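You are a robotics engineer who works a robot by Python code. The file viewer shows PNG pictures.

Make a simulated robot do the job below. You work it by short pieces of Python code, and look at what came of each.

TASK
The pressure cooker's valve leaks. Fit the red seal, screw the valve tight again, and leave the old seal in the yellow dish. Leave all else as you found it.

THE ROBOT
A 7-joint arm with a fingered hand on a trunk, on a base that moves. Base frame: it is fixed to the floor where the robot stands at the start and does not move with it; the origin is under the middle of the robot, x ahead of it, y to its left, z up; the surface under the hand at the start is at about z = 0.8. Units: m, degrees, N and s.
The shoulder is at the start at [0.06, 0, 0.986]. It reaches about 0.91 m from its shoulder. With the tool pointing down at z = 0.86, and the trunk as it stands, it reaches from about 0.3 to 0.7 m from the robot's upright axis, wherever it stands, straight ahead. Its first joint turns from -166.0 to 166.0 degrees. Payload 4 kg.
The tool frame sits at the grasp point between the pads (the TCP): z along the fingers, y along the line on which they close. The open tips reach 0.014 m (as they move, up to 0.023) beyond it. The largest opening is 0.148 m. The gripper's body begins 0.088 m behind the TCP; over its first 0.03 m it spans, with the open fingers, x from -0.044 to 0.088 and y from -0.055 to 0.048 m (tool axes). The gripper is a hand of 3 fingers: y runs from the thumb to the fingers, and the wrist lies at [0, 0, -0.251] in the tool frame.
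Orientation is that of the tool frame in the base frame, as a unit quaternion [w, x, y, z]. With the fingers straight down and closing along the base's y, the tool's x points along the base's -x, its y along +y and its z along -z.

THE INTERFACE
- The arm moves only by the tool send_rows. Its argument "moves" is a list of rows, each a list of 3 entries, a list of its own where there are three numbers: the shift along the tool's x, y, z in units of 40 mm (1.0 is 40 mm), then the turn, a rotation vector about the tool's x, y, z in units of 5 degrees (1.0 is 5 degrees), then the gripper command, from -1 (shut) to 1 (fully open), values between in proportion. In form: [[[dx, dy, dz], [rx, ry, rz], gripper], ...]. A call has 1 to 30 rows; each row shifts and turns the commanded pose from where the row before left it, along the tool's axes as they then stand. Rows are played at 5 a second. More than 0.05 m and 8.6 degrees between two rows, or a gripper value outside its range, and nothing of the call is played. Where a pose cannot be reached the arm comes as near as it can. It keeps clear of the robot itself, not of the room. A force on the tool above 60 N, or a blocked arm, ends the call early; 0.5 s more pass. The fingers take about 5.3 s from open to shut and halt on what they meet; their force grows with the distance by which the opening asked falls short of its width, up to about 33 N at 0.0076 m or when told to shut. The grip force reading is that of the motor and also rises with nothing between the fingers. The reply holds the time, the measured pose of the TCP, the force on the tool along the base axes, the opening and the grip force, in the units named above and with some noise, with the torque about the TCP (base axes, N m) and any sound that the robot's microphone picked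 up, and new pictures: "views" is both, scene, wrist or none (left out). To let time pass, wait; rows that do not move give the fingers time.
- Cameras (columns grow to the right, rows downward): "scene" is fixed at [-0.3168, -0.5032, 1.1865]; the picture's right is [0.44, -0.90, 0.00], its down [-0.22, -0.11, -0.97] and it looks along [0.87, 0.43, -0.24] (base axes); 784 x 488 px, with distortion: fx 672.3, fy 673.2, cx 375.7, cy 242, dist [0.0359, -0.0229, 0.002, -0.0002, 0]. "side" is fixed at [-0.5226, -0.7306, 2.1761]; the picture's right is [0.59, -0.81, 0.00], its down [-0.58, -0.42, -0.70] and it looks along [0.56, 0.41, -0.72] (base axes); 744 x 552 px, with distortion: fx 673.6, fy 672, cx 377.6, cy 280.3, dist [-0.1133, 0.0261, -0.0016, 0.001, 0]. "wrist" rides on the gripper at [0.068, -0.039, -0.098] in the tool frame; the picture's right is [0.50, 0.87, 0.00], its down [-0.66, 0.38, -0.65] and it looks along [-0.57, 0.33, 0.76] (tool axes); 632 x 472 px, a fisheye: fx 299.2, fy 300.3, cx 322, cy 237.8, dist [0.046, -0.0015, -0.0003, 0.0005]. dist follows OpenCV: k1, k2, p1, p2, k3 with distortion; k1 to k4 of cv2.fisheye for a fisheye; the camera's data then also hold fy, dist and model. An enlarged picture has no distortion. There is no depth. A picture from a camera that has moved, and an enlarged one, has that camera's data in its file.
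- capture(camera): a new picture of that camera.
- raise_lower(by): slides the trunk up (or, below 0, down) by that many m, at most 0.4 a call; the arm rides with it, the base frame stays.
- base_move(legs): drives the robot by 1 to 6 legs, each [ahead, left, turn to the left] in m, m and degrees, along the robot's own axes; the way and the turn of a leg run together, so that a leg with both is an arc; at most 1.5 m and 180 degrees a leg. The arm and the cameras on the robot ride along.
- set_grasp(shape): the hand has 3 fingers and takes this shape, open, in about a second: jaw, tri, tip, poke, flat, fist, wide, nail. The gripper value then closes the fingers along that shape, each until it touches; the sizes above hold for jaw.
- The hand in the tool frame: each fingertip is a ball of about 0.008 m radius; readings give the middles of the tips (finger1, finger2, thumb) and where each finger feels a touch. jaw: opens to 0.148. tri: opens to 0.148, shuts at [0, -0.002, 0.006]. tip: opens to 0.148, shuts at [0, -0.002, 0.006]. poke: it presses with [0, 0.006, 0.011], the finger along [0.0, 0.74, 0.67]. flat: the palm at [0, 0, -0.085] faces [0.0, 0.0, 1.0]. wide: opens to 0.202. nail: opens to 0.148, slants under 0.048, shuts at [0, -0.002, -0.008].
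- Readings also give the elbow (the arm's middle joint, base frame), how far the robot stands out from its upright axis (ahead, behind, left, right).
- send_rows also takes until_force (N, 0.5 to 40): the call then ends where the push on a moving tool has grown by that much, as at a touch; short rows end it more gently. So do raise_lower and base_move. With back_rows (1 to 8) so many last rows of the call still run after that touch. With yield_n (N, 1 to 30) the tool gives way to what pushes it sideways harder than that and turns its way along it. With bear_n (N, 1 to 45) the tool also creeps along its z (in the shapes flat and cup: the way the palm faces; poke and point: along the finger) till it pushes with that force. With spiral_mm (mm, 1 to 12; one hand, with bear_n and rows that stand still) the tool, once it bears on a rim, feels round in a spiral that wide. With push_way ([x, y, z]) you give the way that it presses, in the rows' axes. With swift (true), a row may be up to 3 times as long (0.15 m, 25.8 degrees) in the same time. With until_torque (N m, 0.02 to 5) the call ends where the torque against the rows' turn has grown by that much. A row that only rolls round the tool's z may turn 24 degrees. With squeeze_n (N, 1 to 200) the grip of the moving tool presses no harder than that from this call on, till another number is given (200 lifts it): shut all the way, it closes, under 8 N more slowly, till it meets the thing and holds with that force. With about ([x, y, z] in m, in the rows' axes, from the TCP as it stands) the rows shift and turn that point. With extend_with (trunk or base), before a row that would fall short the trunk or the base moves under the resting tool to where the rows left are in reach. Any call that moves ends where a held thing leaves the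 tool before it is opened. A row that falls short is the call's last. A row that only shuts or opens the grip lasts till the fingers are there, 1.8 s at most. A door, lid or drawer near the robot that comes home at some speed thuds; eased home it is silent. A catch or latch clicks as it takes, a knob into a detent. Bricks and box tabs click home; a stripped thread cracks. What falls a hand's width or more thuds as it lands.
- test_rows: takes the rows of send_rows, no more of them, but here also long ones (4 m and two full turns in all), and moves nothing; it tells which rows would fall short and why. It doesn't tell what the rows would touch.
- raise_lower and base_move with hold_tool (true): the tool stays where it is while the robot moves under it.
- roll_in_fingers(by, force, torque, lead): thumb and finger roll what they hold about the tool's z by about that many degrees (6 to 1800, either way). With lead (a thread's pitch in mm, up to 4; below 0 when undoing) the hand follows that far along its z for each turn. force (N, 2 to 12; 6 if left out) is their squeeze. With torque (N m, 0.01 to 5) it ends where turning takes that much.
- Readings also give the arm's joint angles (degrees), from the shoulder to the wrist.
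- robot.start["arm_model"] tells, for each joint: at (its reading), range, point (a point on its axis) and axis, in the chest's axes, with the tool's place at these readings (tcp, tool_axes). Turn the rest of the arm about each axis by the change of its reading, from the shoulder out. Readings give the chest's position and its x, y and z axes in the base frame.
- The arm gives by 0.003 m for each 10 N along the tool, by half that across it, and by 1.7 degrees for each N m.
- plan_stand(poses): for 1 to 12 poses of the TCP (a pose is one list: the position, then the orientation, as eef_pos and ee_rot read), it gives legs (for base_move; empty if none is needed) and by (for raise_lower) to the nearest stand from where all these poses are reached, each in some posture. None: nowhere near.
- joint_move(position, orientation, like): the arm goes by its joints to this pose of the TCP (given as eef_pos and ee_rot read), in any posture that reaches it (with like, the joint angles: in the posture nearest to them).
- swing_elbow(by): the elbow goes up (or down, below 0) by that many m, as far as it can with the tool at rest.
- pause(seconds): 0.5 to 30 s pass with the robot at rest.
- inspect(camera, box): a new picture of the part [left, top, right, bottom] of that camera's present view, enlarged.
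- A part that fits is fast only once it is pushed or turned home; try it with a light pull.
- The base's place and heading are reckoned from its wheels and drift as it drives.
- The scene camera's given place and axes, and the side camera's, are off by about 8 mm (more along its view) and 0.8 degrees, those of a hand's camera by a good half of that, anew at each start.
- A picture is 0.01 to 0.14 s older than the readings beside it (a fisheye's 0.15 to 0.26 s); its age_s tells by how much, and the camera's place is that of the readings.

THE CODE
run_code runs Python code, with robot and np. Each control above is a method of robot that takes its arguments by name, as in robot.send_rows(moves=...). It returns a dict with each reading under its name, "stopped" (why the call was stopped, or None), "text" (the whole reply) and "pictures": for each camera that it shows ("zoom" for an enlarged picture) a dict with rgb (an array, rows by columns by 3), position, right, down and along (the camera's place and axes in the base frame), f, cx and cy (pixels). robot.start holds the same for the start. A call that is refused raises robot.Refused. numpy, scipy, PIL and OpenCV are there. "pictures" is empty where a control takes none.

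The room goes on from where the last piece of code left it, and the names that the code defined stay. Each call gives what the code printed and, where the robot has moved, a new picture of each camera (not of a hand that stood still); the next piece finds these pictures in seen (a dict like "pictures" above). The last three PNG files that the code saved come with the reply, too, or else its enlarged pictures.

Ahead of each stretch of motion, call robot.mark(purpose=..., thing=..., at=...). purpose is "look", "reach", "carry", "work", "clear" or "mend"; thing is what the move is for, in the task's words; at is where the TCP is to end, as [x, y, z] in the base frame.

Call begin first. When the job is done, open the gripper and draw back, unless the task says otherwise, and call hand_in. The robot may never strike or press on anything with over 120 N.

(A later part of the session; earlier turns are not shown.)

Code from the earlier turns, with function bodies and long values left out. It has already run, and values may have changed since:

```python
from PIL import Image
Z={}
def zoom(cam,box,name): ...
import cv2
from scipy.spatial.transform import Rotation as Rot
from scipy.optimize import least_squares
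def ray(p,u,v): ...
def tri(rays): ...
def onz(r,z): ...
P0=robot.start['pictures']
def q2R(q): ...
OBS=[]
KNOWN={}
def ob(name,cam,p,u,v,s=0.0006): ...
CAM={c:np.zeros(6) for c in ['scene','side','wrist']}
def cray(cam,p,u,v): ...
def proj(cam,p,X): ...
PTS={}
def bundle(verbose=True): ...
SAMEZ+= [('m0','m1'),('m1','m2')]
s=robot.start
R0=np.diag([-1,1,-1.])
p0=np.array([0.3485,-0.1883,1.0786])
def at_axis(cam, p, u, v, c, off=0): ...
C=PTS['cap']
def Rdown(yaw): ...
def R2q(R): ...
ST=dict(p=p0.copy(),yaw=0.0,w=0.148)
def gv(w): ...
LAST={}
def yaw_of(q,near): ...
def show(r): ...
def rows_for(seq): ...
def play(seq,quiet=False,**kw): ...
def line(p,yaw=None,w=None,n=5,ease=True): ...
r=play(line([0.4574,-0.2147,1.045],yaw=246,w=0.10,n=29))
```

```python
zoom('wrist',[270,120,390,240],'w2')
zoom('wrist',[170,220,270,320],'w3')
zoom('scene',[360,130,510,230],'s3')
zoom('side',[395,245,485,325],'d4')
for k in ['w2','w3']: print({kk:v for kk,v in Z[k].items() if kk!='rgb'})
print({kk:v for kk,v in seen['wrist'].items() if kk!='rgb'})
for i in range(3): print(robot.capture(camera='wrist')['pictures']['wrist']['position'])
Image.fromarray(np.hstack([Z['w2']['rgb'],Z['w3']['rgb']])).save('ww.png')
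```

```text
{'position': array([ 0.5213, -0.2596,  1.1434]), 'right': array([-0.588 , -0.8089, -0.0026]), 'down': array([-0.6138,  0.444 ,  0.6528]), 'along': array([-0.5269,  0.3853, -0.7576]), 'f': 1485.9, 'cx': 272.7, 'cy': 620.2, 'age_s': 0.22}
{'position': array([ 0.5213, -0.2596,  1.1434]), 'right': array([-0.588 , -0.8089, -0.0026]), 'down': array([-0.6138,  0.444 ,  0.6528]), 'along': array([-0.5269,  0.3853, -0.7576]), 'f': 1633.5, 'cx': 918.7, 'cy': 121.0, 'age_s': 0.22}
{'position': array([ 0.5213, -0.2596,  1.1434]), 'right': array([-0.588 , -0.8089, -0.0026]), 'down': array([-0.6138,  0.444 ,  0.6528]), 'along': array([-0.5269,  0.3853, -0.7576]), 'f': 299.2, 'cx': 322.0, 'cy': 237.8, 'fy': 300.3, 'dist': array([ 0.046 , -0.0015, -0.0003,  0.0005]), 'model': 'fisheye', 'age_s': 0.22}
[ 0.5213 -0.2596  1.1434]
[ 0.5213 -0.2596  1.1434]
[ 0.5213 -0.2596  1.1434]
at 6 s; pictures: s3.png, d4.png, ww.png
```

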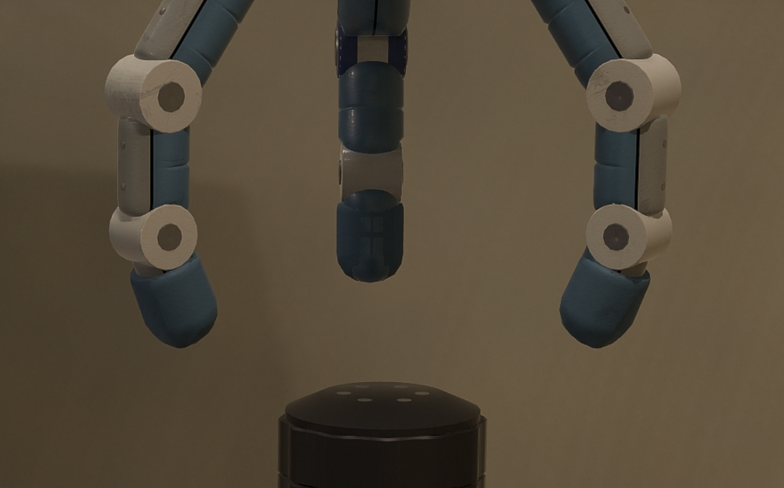

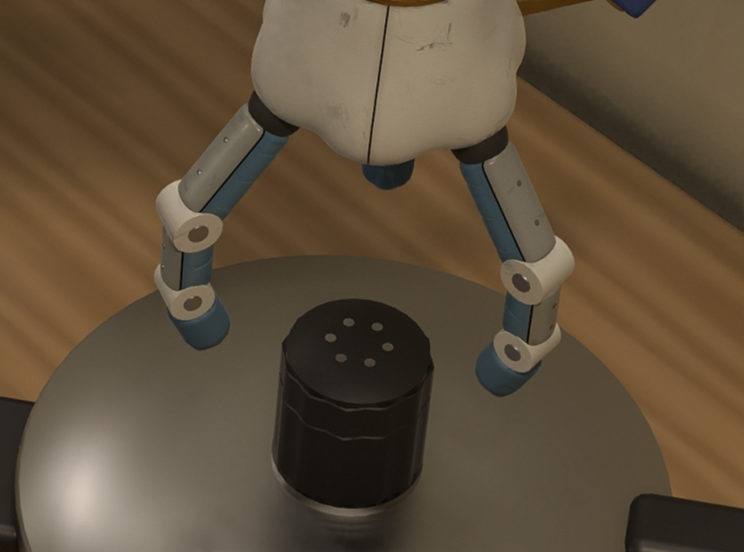

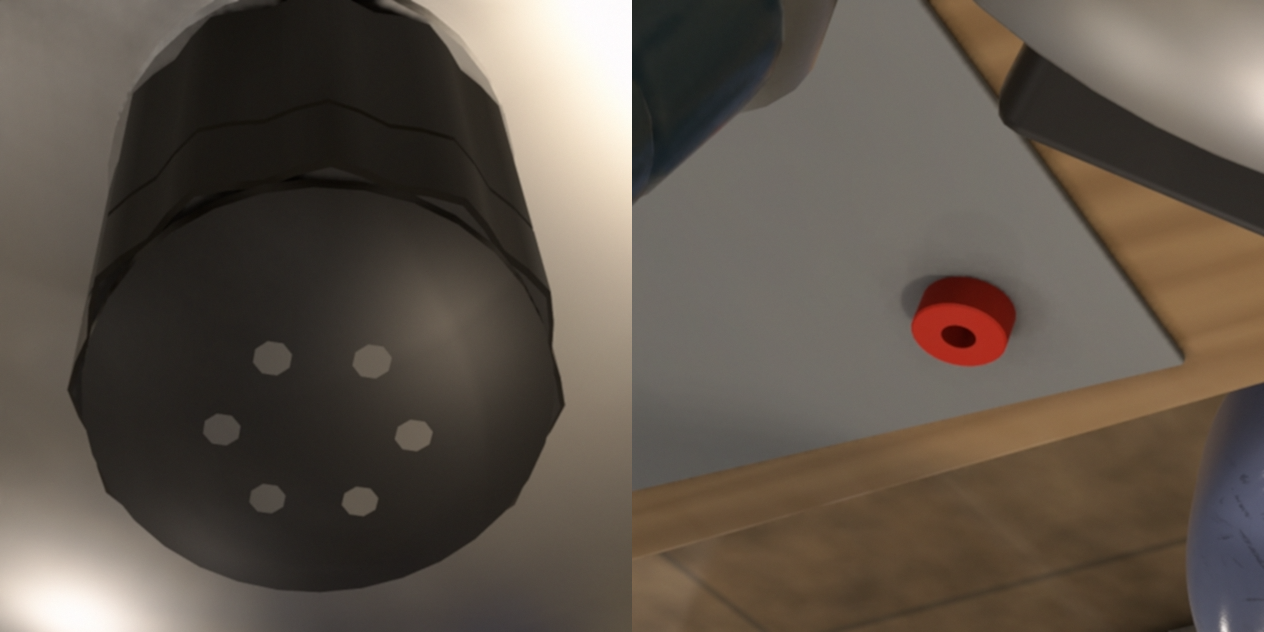

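```python
ob('cap','wrist',Z['w2'],317.5,432.5,0.003)
ob('seal','wrist',Z['w3'],958.5-632,336.5,0.002); ob('m0','wrist',Z['w3'],1184-632,361,0.002)
def addtips(tag,r,p=None):
    R=Rdown(ST['yaw']); p=np.array(r['eef_pos']) if p is None else p
    for n,t in zip(['f1','f2','th'],r['fingertips']): KNOWN[n+'_'+tag]=(p+R@np.array(t),0.0007); print(n,KNOWN[n+'_'+tag][0])
camoff=np.array([0.068,-0.039,-0.098])
pc=Z['w2']['position']-Rdown(246)@camoff; print(pc)
addtips('1',r,(pc+np.array(r['eef_pos'])+ST['p'])/3)
for n in ['f1','f2','th']: print(n,proj('scene',Z['s3'],KNOWN[n+'_1'][0]),proj('side',Z['d4'],KNOWN[n+'_1'][0]),proj('wrist',seen['wrist'],KNOWN[n+'_1'][0]))
ob('f2_1','scene',Z['s3'],181,312,0.001);ob('f1_1','scene',Z['s3'],596,311,0.001);ob('th_1','scene',Z['s3'],369,250,0.001)
ob('f2_1','side',Z['d4'],206,326,0.001);ob('f1_1','side',Z['d4'],500,371,0.001)
bundle()
```

```text
[ 0.458  -0.2133  1.0454]
f1 [ 0.451  -0.2725  1.039 ]
f2 [ 0.4105 -0.1807  1.0391]
th [ 0.5105 -0.1909  1.0392]
f1 [[596.3406 308.2206]] [[501.3459 370.9119]] [[457.8965 169.9867]]
f2 [[186.3001 307.5987]] [[206.4763 325.0003]] [[328.6468 307.1483]]
th [[372.4866 249.9789]] [[388.0107 169.6681]] [[202.6585 168.7391]]
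scene [ 0.005   0.0028 -0.003 ] [-0.4006  0.4477  0.566 ] sd [0.0028 0.0026 0.0037]
side [0.0039 0.0016 0.0006] [0.4689 0.4667 0.3332] sd [0.0042 0.0042 0.0066]
wrist [-0.0009 -0.0055  0.0002] [-0.0495 -0.1969  0.0256] sd [0.0008 0.0009 0.0016]
cap [ 0.455  -0.215   1.0126] sd [0.0005 0.0004 0.0007] [0.8, 0.9, 0.6, 0.9]
cardin [0.5768 0.1675 0.8084] sd [0.0027 0.0027 0.0025] [0.6, 1.1, 0.2]
dish0 [ 0.2989 -0.3283  0.8275] sd [0.0034 0.0016 0.0027] [0.1, 0.1]
dish1 [ 0.2721 -0.4461  0.8299] sd [0.0037 0.0018 0.0035] [0.1, 0.2]
dish2 [ 0.2113 -0.311   0.8284] sd [0.0035 0.002  0.0037] [0.3, 0.4]
f1_0 [ 0.2771 -0.1469  1.073 ] sd [0.0009 0.0009 0.0009] [0.8, 0.6]
f1_1 [ 0.4509 -0.2724  1.0388] sd [0.0007 0.0006 0.0006] [0.2, 0.6]
f2_0 [ 0.4189 -0.1472  1.0728] sd [0.001  0.0009 0.0009] [0.4]
f2_1 [ 0.4101 -0.1801  1.0389] sd [0.0007 0.0006 0.0006] [1.3, 0.3]
m0 [0.2772 0.064  0.8008] sd [0.0013 0.0015 0.0018] [0.3, 0.2, 0.5]
m1 [0.4379 0.0152 0.8008] sd [0.0012 0.0013 0.0018] [0.5, 0.7, 0.3]
m2 [0.5058 0.2472 0.8009] sd [0.002  0.0024 0.0018] [0.5, 0.2, 0.9]
seal [0.3332 0.099  0.8137] sd [0.0012 0.0015 0.0018] [0.5, 0.6, 0.6, 0.7]
tab [ 0.6908 -0.6153  0.8004] sd [0.0053 0.0023 0.0031] [0.0, 0.1]
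th_0 [ 0.3481 -0.2704  1.0729] sd [0.0009 0.0008 0.0008] [0.6, 0.1]
th_1 [ 0.5103 -0.1904  1.0394] sd [0.0007 0.0006 0.0006] [0.9]
at 6 s; pictures: none, as the robot has not moved
```

```python
robot.mark(purpose='reach',thing='valve cap',at=[0.455,-0.215,0.987])
seq=line([0.455,-0.215,0.987],yaw=296,w=0.068,n=7)
seq+= [(seq[-1][0],296,0.0)]*3
r=play(seq)
zoom('scene',[370,170,500,280],'s4');
```

```text
time_s: 10.1
eef_pos: [0.4565, -0.214, 0.9871]
ee_rot: [0.001, -0.534, 0.845, 0.002]
contact_force: [1.0, 0.9, -0.3]
mean force: [1.32, 0.64, 0.11]
ft_torque: [-0.01, 0.04, 0.13]
gripper_width: 0.0473
grip_force: 32.8
shape: jaw
fingertips: [[0.0281, 0.0161, 0.0053], [-0.0217, 0.0132, 0.0045], [-0.0001, -0.0307, 0.0052]]
touch: [[0.0224, 0.0137, 0.0055], [-0.0183, 0.0111, 0.004], [0.001, -0.0259, 0.0053]]
joint angles: [-21.1, 32.3, -71.8, 90.9, 31.2, 79.8, 151.6]
joints allow a turn about the tool's z of: [40.0, -350.0]
yaw meas 295.4 cmd {'p': array([ 0.455, -0.215,  0.987]), 'yaw': 296.0, 'w': 0.0}
at 10 s; pictures: scene, wrist, side, s4.png
```

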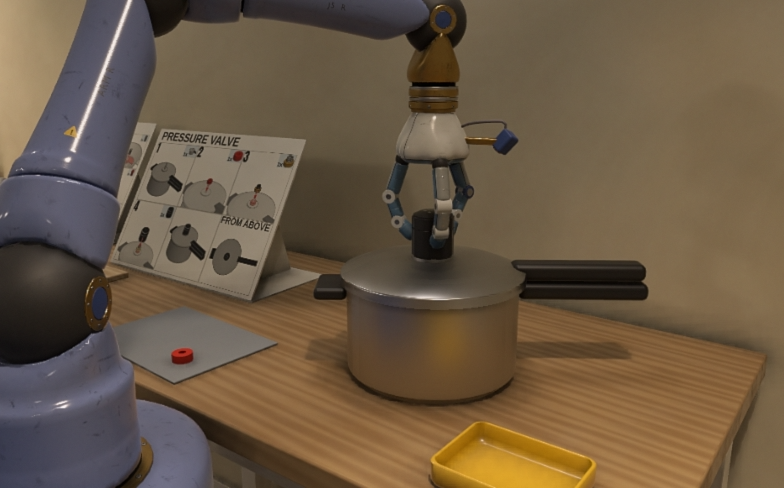

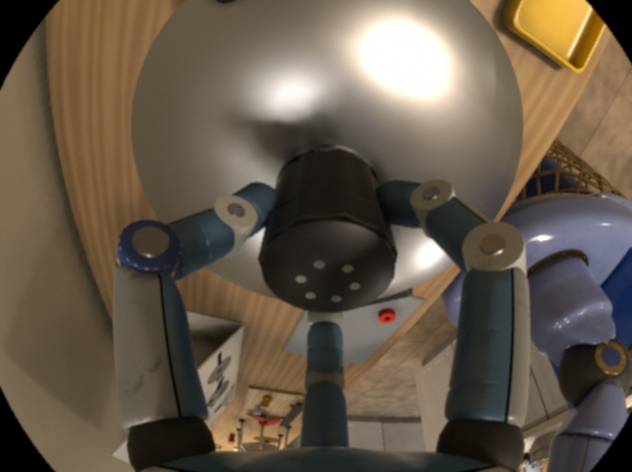

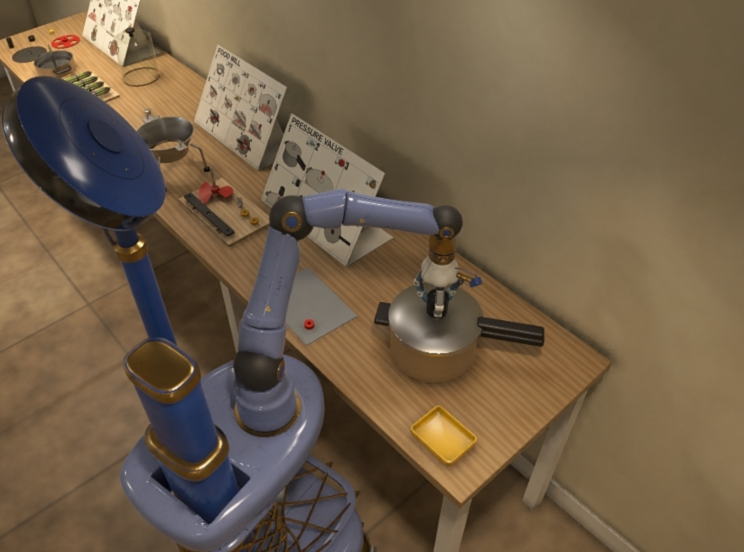

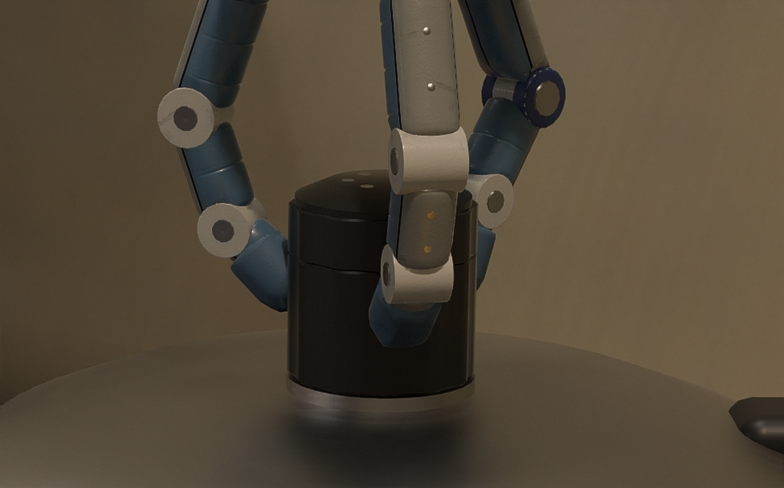

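```python
zoom('wrist',[255,190,405,340],'w4')
zoom('side',[400,255,480,330],'d5')
zoom('scene',[385,60,525,200],'s5')
print(Z['w4']['position']-Rdown(296)@camoff)
print(proj('wrist',Z['w4'],PTS['cap']),proj('wrist',Z['w4'],PTS['seal']))
print(proj('scene',Z['s5'],np.array([[0.455,-0.215,0.987+h] for h in [0.09,0.15,0.18]])))
```

```text
[ 0.4563 -0.2141  0.9863]
[[301.9091 389.1521]] [[537.1116 528.2944]]
[[317.2922 345.1965]
 [319.694  171.1015]
 [320.9285  81.6213]]
at 10 s; pictures: w4.png, d5.png, s5.png
```

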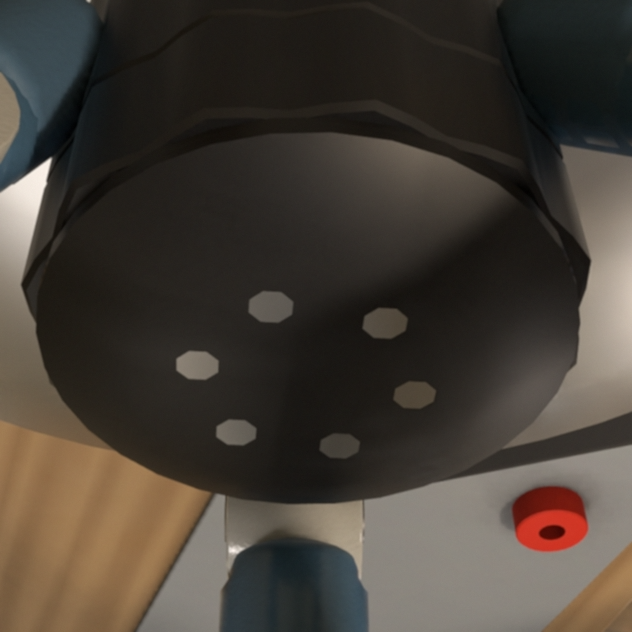

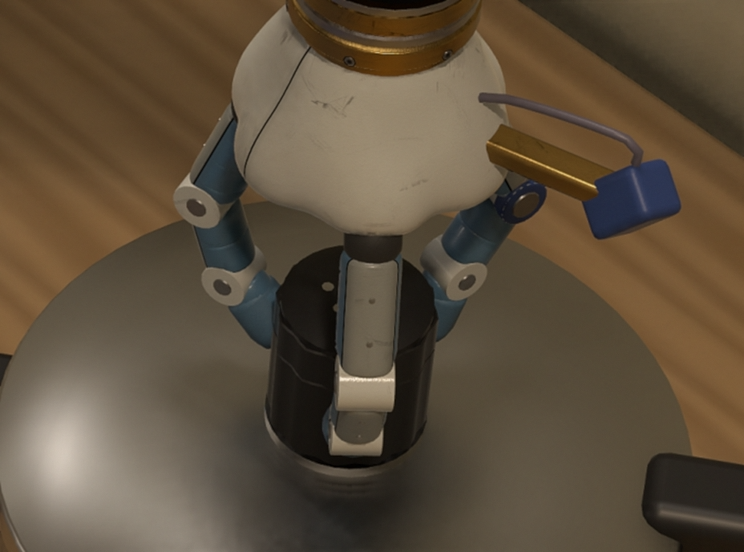

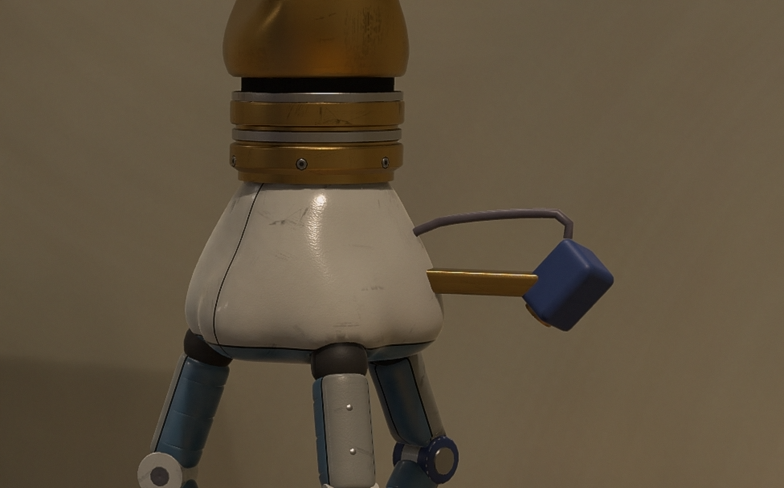

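```python
ob('cap','wrist',Z['w4'],305.5,380,0.008); ob('seal','wrist',Z['w4'],552,532,0.003)
robot.mark(purpose='work',thing='valve cap',at=[0.455,-0.215,0.9875])
r=play(line([0.455,-0.215,0.9874],yaw=251,w=0,n=7),squeeze_n=20,until_torque=1.5)
zoom('scene',[370,170,500,280],'s4');zoom('wrist',[255,190,405,340],'w5');
```

```text
time_s: 11.8
eef_pos: [0.4539, -0.2124, 0.9874]
ee_rot: [-0.001, 0.816, -0.578, 0.001]
contact_force: [-6.2, 7.1, -0.3]
ft_torque: [-0.07, 0.05, -0.08]
gripper_width: 0.047
grip_force: 20.3
shape: jaw
fingertips: [[0.0295, 0.0175, 0.0048], [-0.0213, 0.0131, 0.0052], [0.0004, -0.0287, 0.0036]]
touch: [[0.0239, 0.0158, 0.0053], [-0.017, 0.0116, 0.0045], [0.0025, -0.0238, 0.0043]]
joint angles: [-16.5, 26.1, -61.1, 91.5, 23.5, 76.4, 112.8]
joints allow a turn about the tool's z of: [90.0, -300.0]
yaw meas 250.6 cmd {'p': array([ 0.455 , -0.215 ,  0.9874]), 'yaw': 251.0, 'w': 0.0}
at 12 s; pictures: scene, wrist, side, s4.png, w5.png
```

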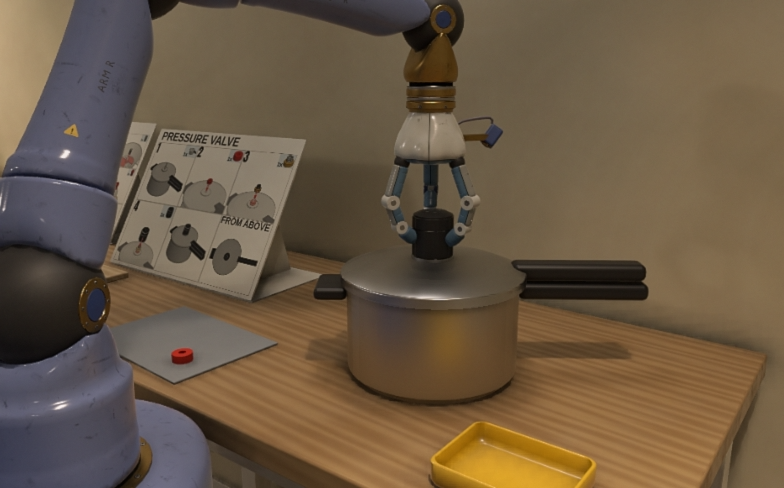

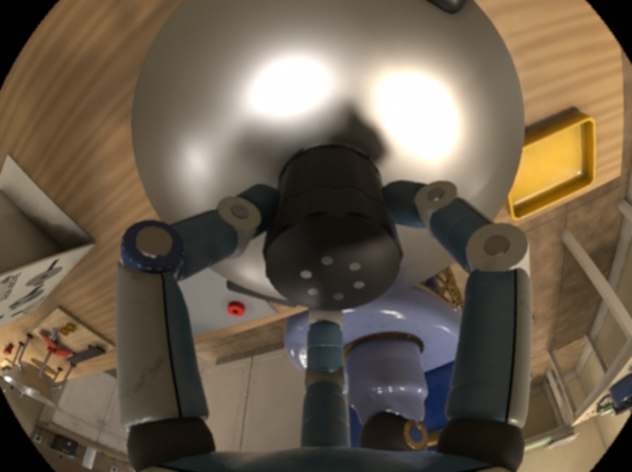

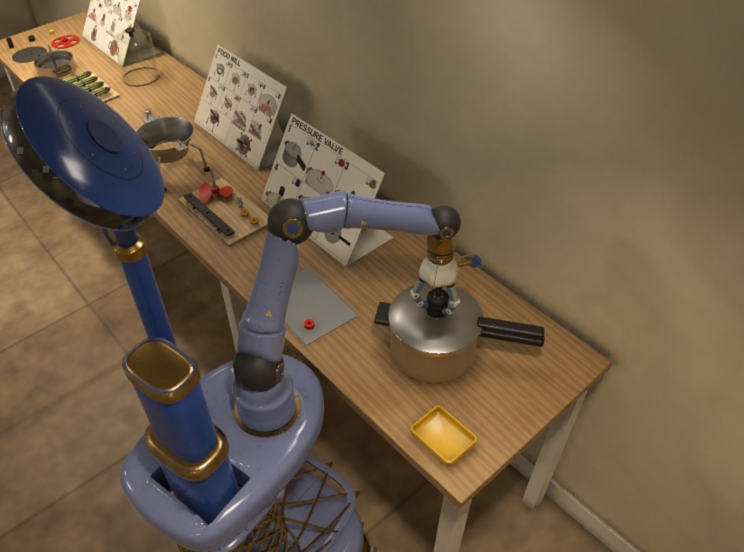

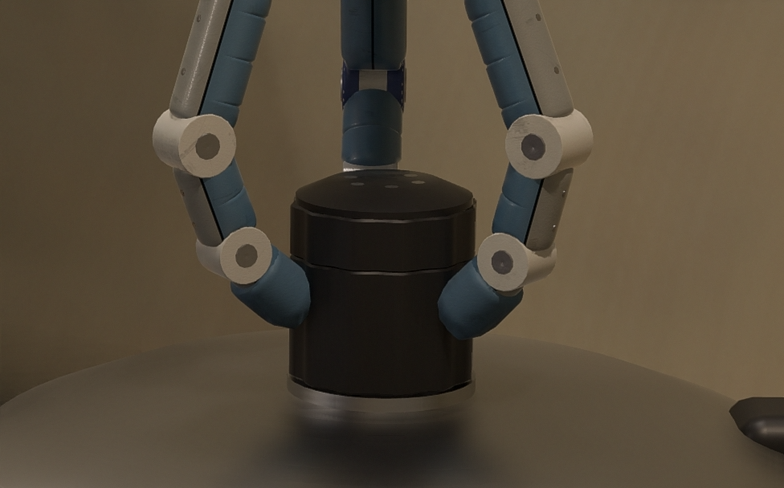

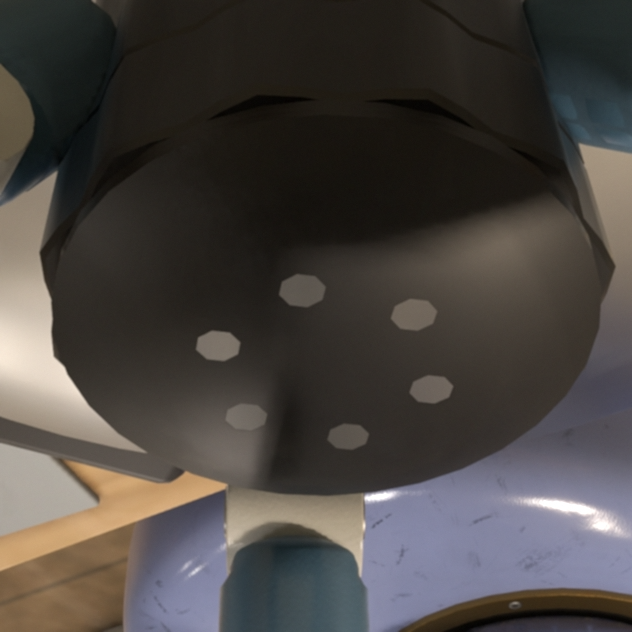

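```python
robot.mark(purpose='work',thing='valve cap',at=[0.455,-0.215,0.989])
r=play(line([0.455,-0.215,0.9888],yaw=115,w=0,n=16,ease=False),squeeze_n=10)
zoom('scene',[380,195,490,280],'s6');zoom('wrist',[255,190,405,340],'w5');
```

```text
time_s: 15.4
eef_pos: [0.4555, -0.2186, 0.9893]
ee_rot: [0.004, 0.843, 0.538, -0.002]
contact_force: [-2.6, -8.7, -1.1]
ft_torque: [-0.08, -0.01, -0.01]
gripper_width: 0.0458
grip_force: 9.8
shape: jaw
fingertips: [[0.0274, 0.0184, 0.0059], [-0.0223, 0.0138, 0.0055], [-0.0005, -0.0291, 0.0048]]
touch: [[0.0239, 0.0162, 0.0057], [-0.0161, 0.0111, 0.0064], [0.0015, -0.0243, 0.0051]]
joint angles: [3.3, 18.7, -32.3, 90.5, 9.8, 73.5, -12.1]
joints allow a turn about the tool's z of: [220.0, -170.0]
yaw meas 114.9 cmd {'p': array([ 0.455 , -0.215 ,  0.9888]), 'yaw': 115.0, 'w': 0.0}
at 15 s; pictures: scene, wrist, side, s6.png, w5.png
```

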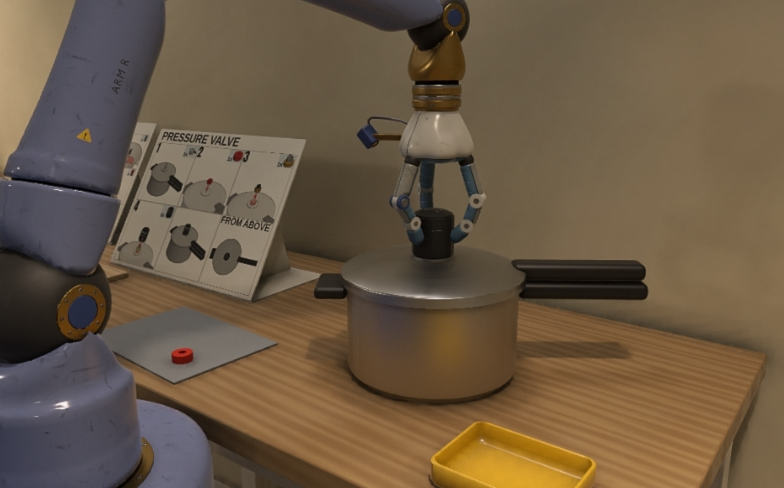

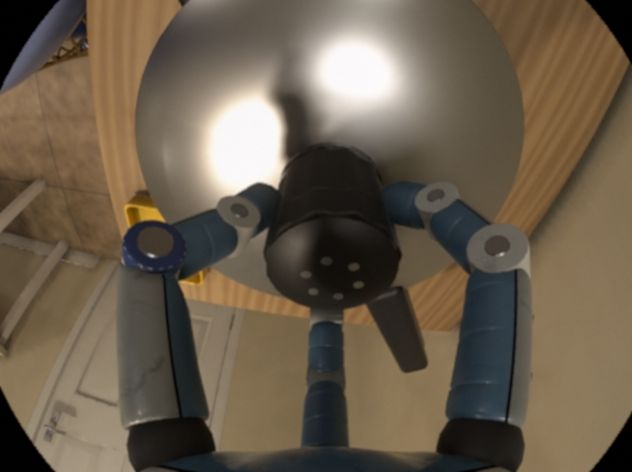

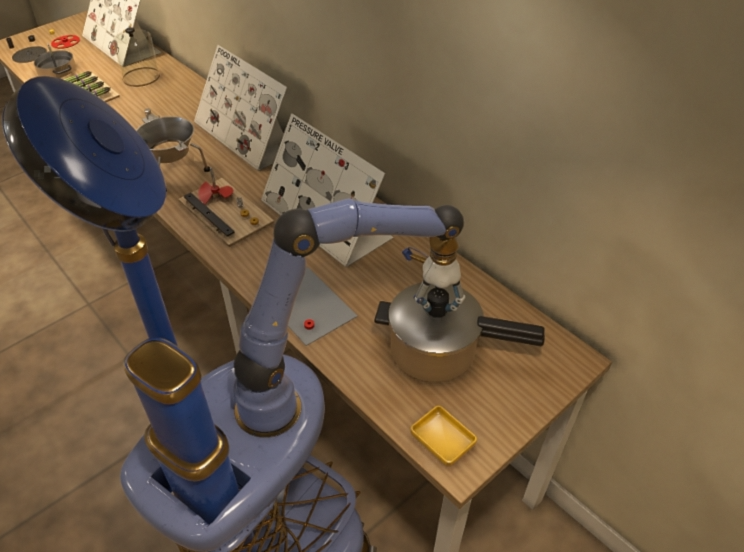

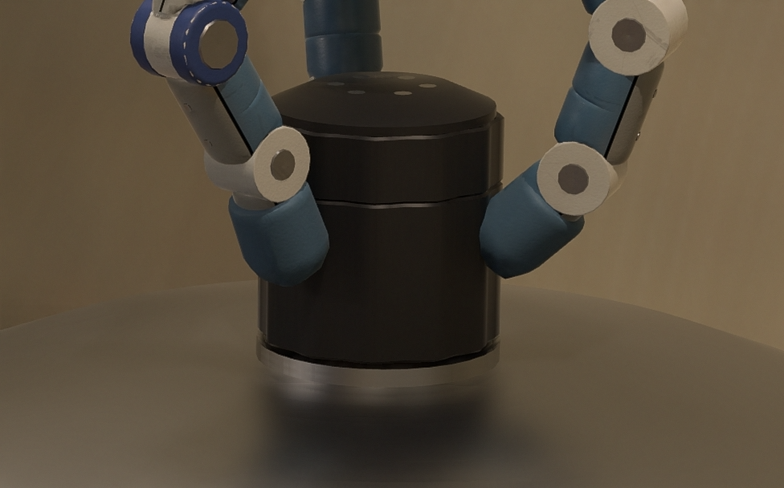

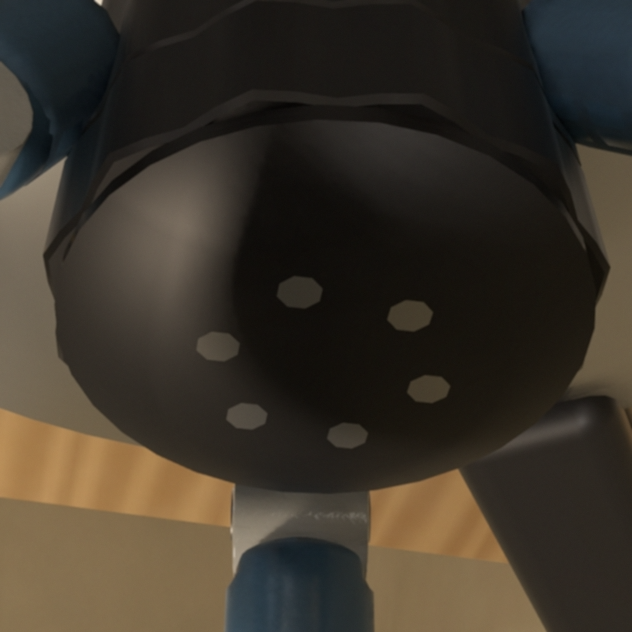

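```python
def screw(C,z0,z1,yaw1,off,n,w=0):
    y0=ST['yaw']; out=[]
    for t in np.arange(1,n+1)/n:
        y=y0+(yaw1-y0)*t
        out.append((np.array([C[0],C[1],z0+(z1-z0)*t])-Rdown(y)@np.array([off[0],off[1],0]),y,w))
    return out
robot.mark(purpose='work',thing='valve cap',at=[0.455,-0.215,0.991])
seq=screw([0.455,-0.2152],0.9888,0.9899,-42,[0.0021,-0.0006],19)
seq.append((seq[-1][0]+[0,0,0.001],-45,0))
r=play(seq)
zoom('scene',[380,195,490,280],'s6');zoom('wrist',[255,190,405,340],'w5');
```

```text
time_s: 19.7
eef_pos: [0.46, -0.2115, 0.9889]
ee_rot: [0.0, -0.384, 0.923, -0.002]
contact_force: [4.9, 3.9, -4.3]
ft_torque: [0.02, -0.09, -0.05]
gripper_width: 0.0465
grip_force: 10.0
shape: jaw
fingertips: [[0.028, 0.0166, 0.0064], [-0.0221, 0.0133, 0.0052], [-0.0002, -0.0307, 0.0058]]
touch: [[0.0232, 0.0149, 0.0062], [-0.0163, 0.0114, 0.0049], [0.0015, -0.0258, 0.0065]]
joint angles: [22.0, 16.5, -7.5, 90.4, 2.3, 73.0, -164.9]
joints allow a turn about the tool's z of: [360.0, -10.0]
yaw meas -45.2 cmd {'p': array([ 0.4562, -0.2133,  0.9909]), 'yaw': -45.0, 'w': 0.0}
at 20 s; pictures: scene, wrist, side, s6.png, w5.png
```

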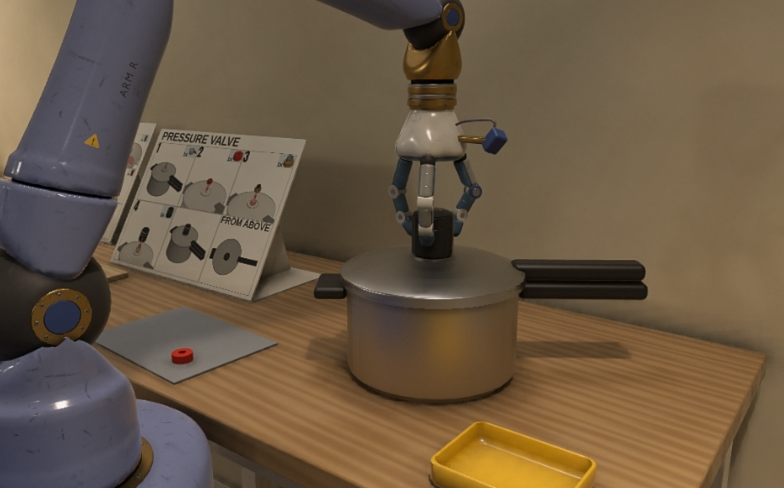

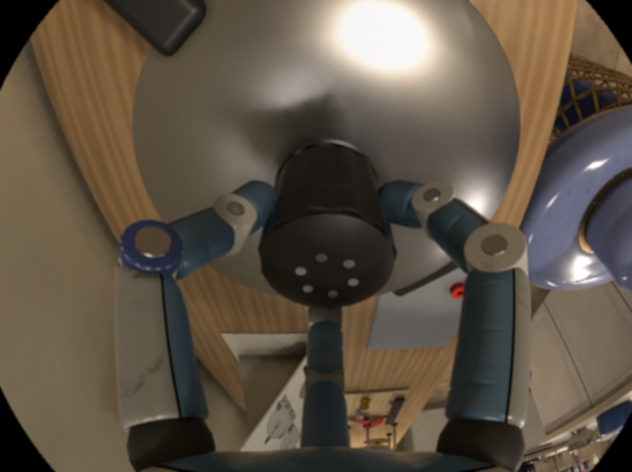

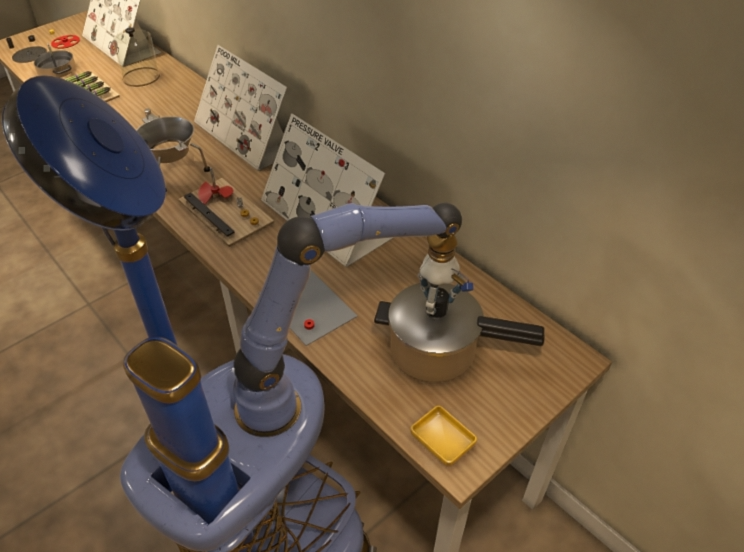

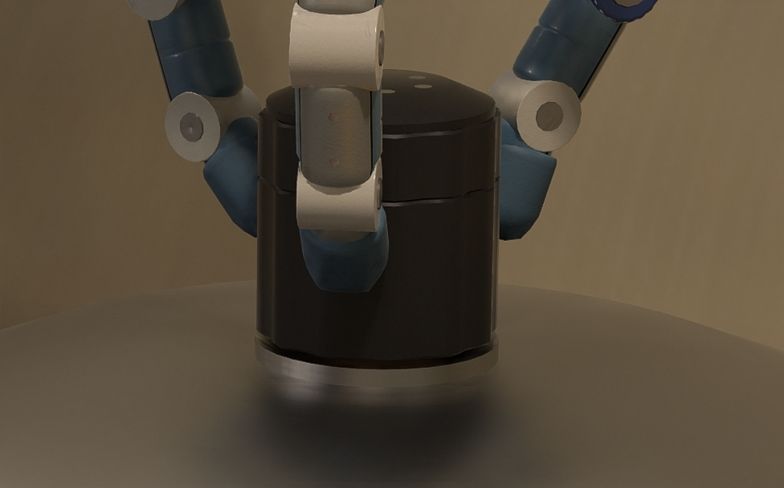

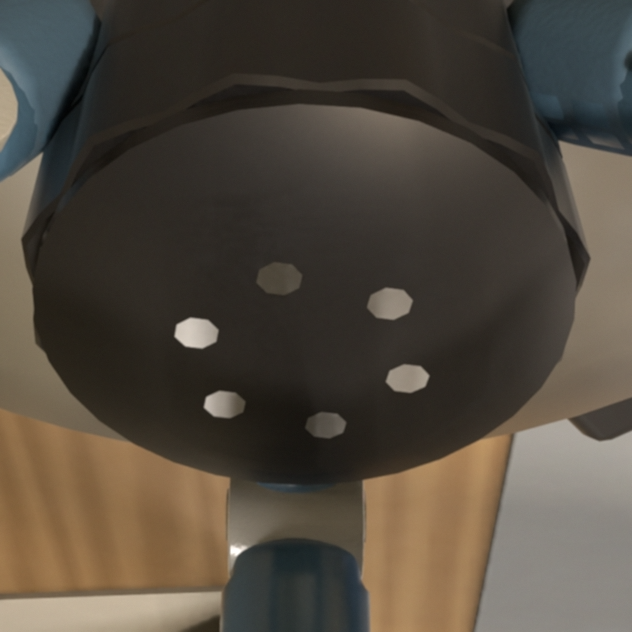

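```python
robot.mark(purpose='reach',thing='valve cap',at=[0.455,-0.215,0.989])
pp=np.array([0.455,-0.2152,0.989])
seq=[(ST['p'].copy(),-45,0.068),(pp,-38,0.068)]+[(pp,y,0.068) for y in np.linspace(-38,298,16)[1:]]
r=play(seq)
zoom('scene',[380,195,490,280],'s6');zoom('wrist',[255,190,405,340],'w6');zoom('scene',[385,60,525,200],'s5')
print(Z['w6']['position']-Rdown(298)@camoff)
```

```text
time_s: 25.4
eef_pos: [0.4554, -0.2146, 0.9894]
ee_rot: [0.002, -0.512, 0.859, 0.0]
contact_force: [-1.0, 0.2, -0.1]
ft_torque: [0.01, -0.01, 0.02]
gripper_width: 0.0682
grip_force: 0.0
shape: jaw
fingertips: [[0.0367, 0.0205, 0.0063], [-0.0354, 0.0202, 0.005], [0.0002, -0.0422, 0.0044]]
joint angles: [-19.1, 29.5, -67.4, 90.4, 27.8, 78.8, 157.1]
joints allow a turn about the tool's z of: [40.0, -350.0]
yaw meas 298.4 cmd {'p': array([ 0.455 , -0.2152,  0.989 ]), 'yaw': 298.0, 'w': 0.068}
[ 0.4546 -0.2153  0.9889]
at 25 s; pictures: scene, wrist, side, s6.png, w6.png, s5.png
```

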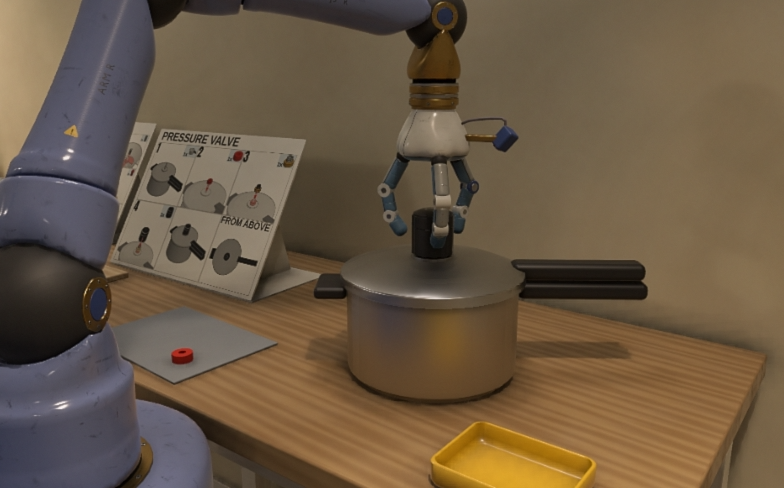

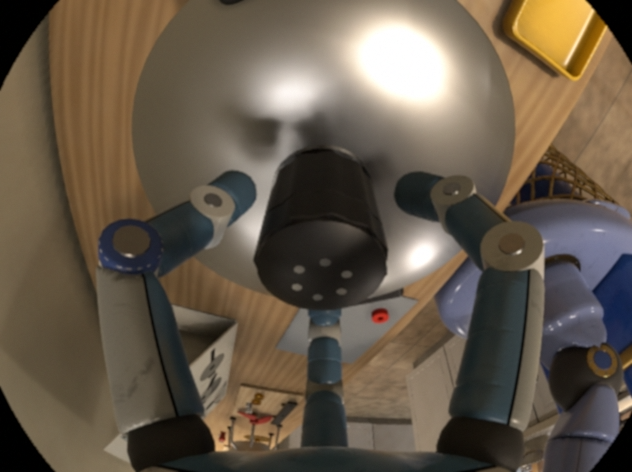

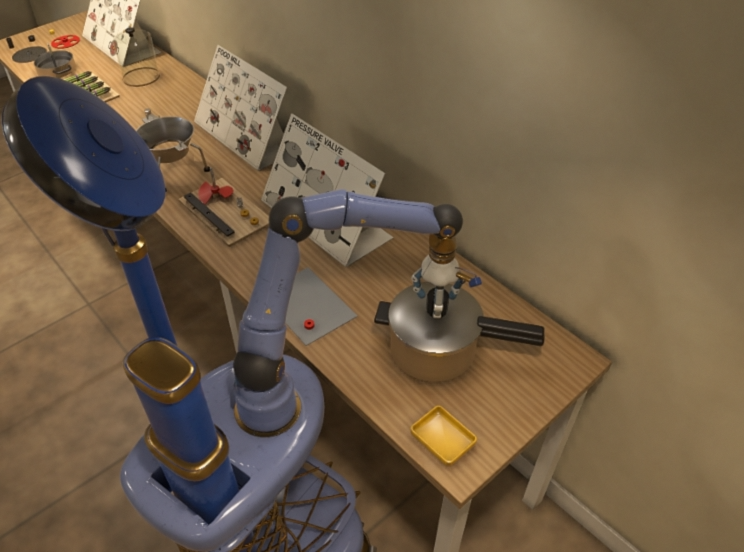

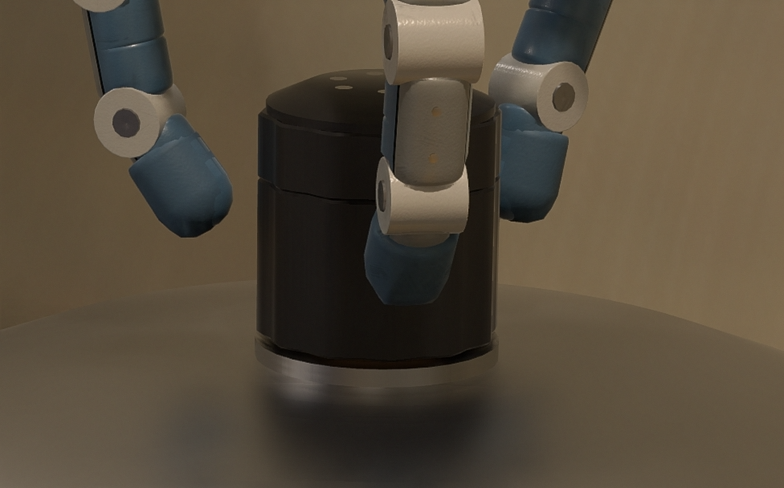

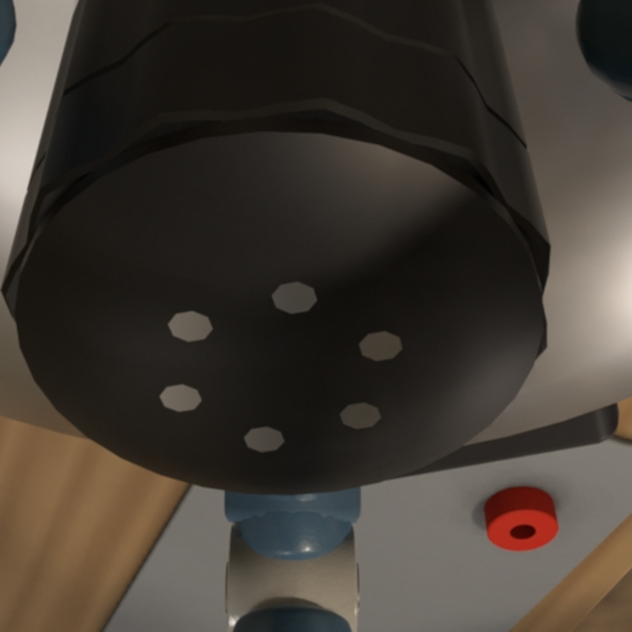

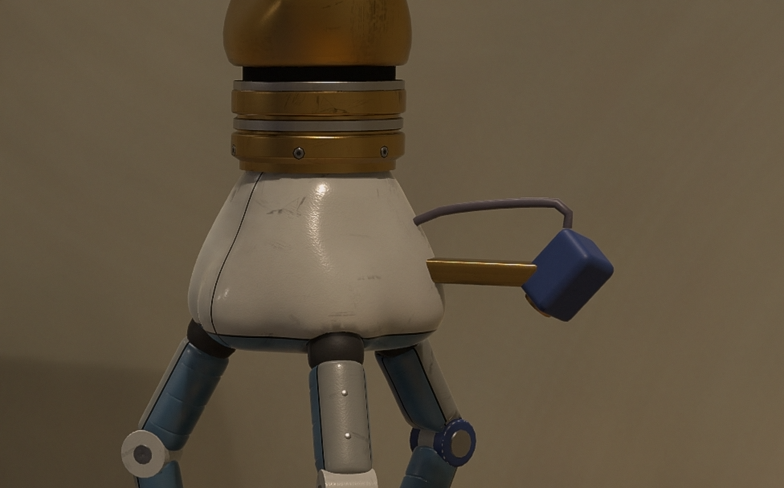

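```python
camR=np.array([[0.5,0.8660,0],[-0.6552,0.3783,-0.6539],[-0.5663,0.3270,0.7566]]).T
print(Rdown(298)@camR, np.array([Z['w6'][k] for k in ('right','down','along')]).T)
def wfix(p,pos=None,yaw=None):
    # wrist picture with the camera pose from the commanded tool pose (less noisy than the reading)
    pos=ST['p'] if pos is None else np.array(pos); yaw=ST['yaw'] if yaw is None else yaw
    R=Rdown(yaw); q=dict(p); q['position']=pos+R@camoff
    return q
W6=wfix(Z['w6'])
ob('seal','wrist',W6,522,531.5,0.003)
bundle(False); print(CAM['wrist'],PTS['cap'],PTS['seal'])
print(onz(cray('wrist',W6,277.5,372.5),1.0141))
print(tri([cray('wrist',W6,277.5,372.5),cray('scene',Z['s6'],381,82.5)]))
zoom('side',[405,270,475,330],'d6');
```

```text
[[-0.9994 -0.0264 -0.0229]
 [-0.0349  0.7561  0.6535]
 [ 0.      0.6539 -0.7566]] [[-0.9996 -0.0238 -0.0153]
 [-0.028   0.7546  0.6556]
 [-0.004   0.6558 -0.7549]]
[-0.0009 -0.0052  0.0001  0.0002 -0.0034  0.0003] [ 0.4549 -0.215   1.0126] [0.3332 0.0991 0.814 ]
[ 0.4572 -0.2168  1.0141]
(array([ 0.4571, -0.2148,  1.0132]), [np.float64(0.0006), np.float64(0.0006)])
at 25 s; pictures: d6.png
```

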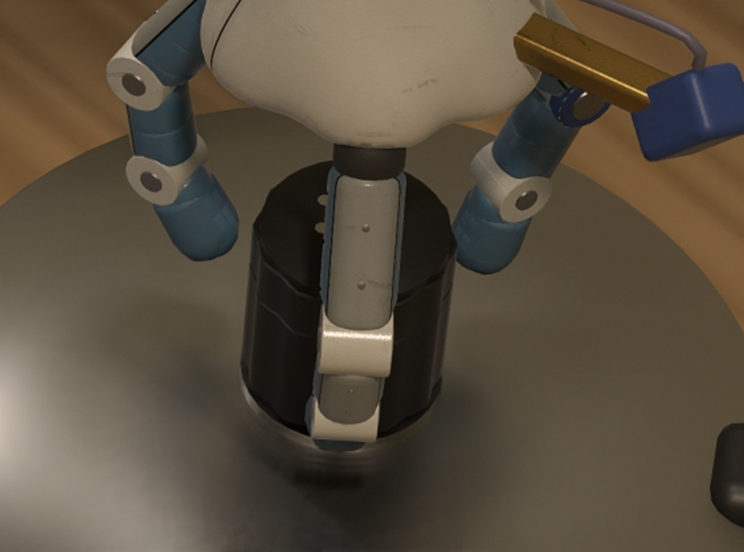

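```python
C=np.array([0.457,-0.2148])
pp=np.array([C[0],C[1],0.989])
robot.mark(purpose='reach',thing='valve cap',at=list(pp))
r=play([(pp,298,0.060),(pp,298,0),(pp,298,0)],squeeze_n=7)
def tipoff(r):
    U=np.array([[0.866,0.5],[-0.866,0.5],[0,-1]]); T=np.array(r['fingertips'])[:,:2]
    rad=(T*U).sum(1); return rad,(2/3)*rad@U
print(tipoff(r))
zoom('wrist',[255,190,405,340],'w6');
```

```text
time_s: 27.1
eef_pos: [0.4576, -0.2145, 0.989]
ee_rot: [0.001, -0.514, 0.858, 0.001]
contact_force: [-1.7, -0.4, 0.5]
mean force: [-0.86, -0.34, 0.06]
ft_torque: [-0.01, 0.02, -0.02]
gripper_width: 0.0465
grip_force: 7.2
shape: jaw
fingertips: [[0.0269, 0.0155, 0.0057], [-0.027, 0.015, 0.0061], [-0.0005, -0.0304, 0.0054]]
touch: [[0.022, 0.0123, 0.0061], [-0.0213, 0.011, 0.0052], [0.0002, -0.025, 0.0057]]
joint angles: [-19.0, 29.7, -67.2, 90.1, 27.9, 78.9, 157.0]
joints allow a turn about the tool's z of: [40.0, -350.0]
yaw meas 298.2 cmd {'p': array([ 0.457 , -0.2148,  0.989 ]), 'yaw': 298.0, 'w': 0.0}
(array([0.031 , 0.0309, 0.0304]), array([0.0001, 0.0004]))
at 27 s; pictures: scene, wrist, side, w6.png
```

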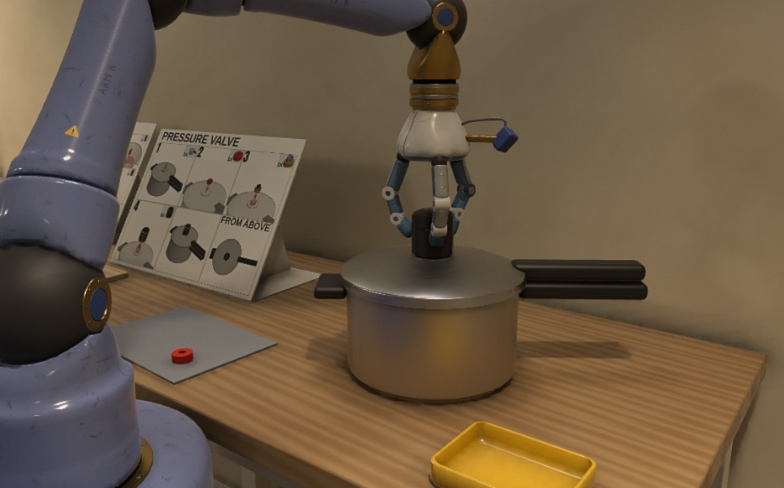

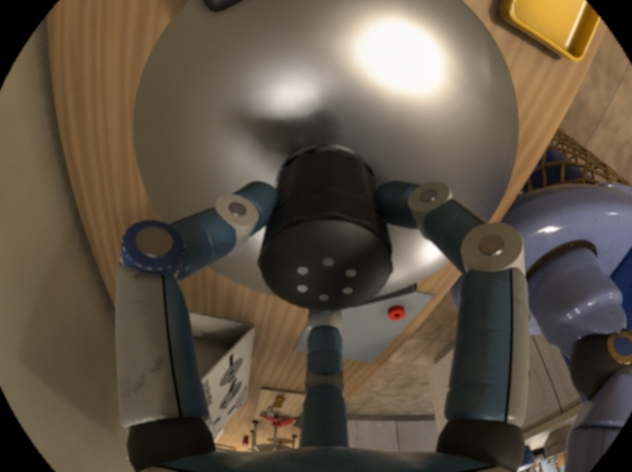

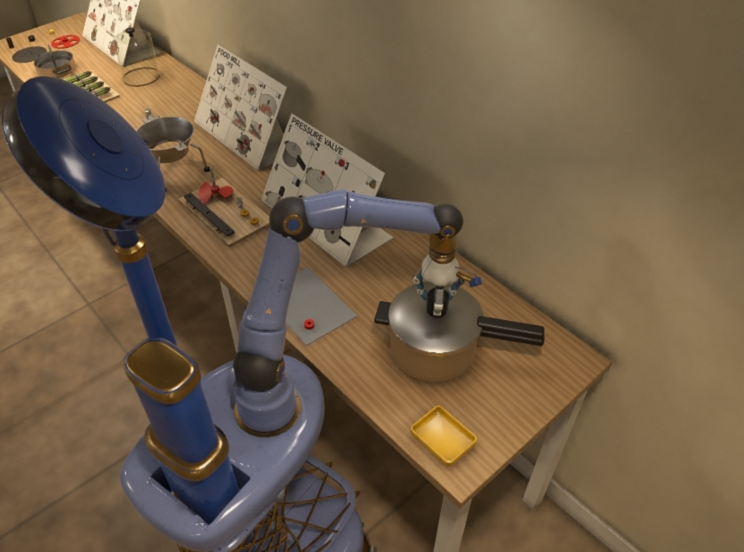

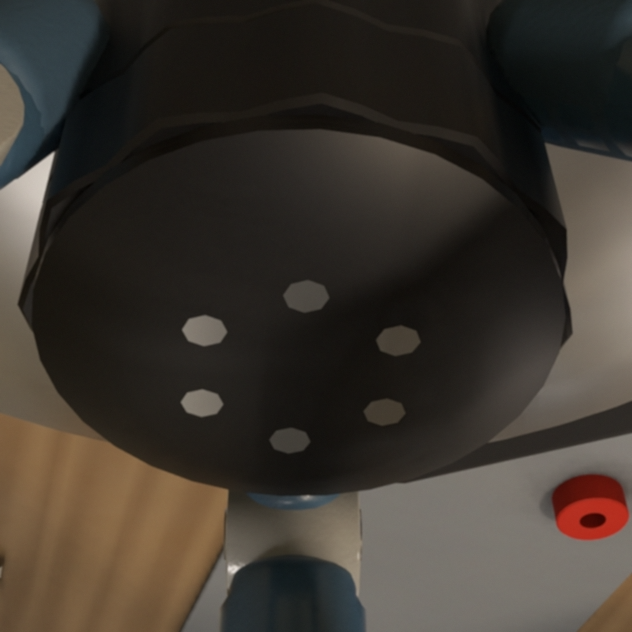

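```python
OBS[:]=[o for o in OBS if not (o[1]=='wrist' and (np.allclose(o[2],W6['position']) or (np.allclose(o[2],Z['w3']['position']) and o[0]!='cap')))]
W6b=wfix(Z['w6']); ob('seal','wrist',W6b,593,520,0.003)
KNOWN['cap2']=(np.array([0.457,-0.2148,1.0138]),np.array([0.0005,0.0005,0.003]))
ob('cap2','wrist',W6b,298,373,0.003); ob('cap2','scene',Z['s6'],381,82.5,0.0004)
bundle(False); print(CAM,PTS['cap'],PTS['cap2'],PTS['seal'],PTS['m0'])
robot.mark(purpose='work',thing='valve cap',at=[0.457,-0.2148,0.991])
r=play([(pp,y,0) for y in np.linspace(298,73,16)[1:]],bear_n=2,push_way=[0,0,-1])
zoom('scene',[380,195,490,280],'s7');
```

```text
{'scene': array([ 0.0059,  0.0037, -0.0012, -0.0058,  0.0074,  0.0092]), 'side': array([ 0.0027, -0.0012,  0.004 ,  0.0058,  0.0091,  0.0012]), 'wrist': array([-0.0006, -0.0045, -0.0025,  0.0049, -0.0053, -0.0012])} [ 0.455  -0.2155  1.0128] [ 0.4568 -0.215   1.0137] [0.3297 0.0942 0.8166] [0.2743 0.0593 0.8034]
time_s: 30.6
eef_pos: [0.4588, -0.2158, 0.9903]
ee_rot: [0.001, 0.594, 0.804, -0.001]
contact_force: [0.3, -1.3, -3.0]
ft_torque: [-0.03, -0.03, -0.07]
gripper_width: 0.0455
grip_force: 6.8
shape: jaw
fingertips: [[0.0263, 0.0148, 0.0059], [-0.0254, 0.0145, 0.0054], [0.0007, -0.0311, 0.0057]]
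touch: [[0.0212, 0.0108, 0.0061], [-0.0219, 0.011, 0.0051], [0.0, -0.0245, 0.0063]]
joint angles: [11.4, 17.5, -21.3, 89.8, 6.4, 73.7, -50.7]
joints allow a turn about the tool's z of: [270.0, -130.0]
yaw meas 72.9 cmd {'p': array([ 0.4588, -0.2158,  0.9903]), 'yaw': 72.91438649240958, 'w': 0.0}
at 31 s; pictures: scene, wrist, side, s7.png
```

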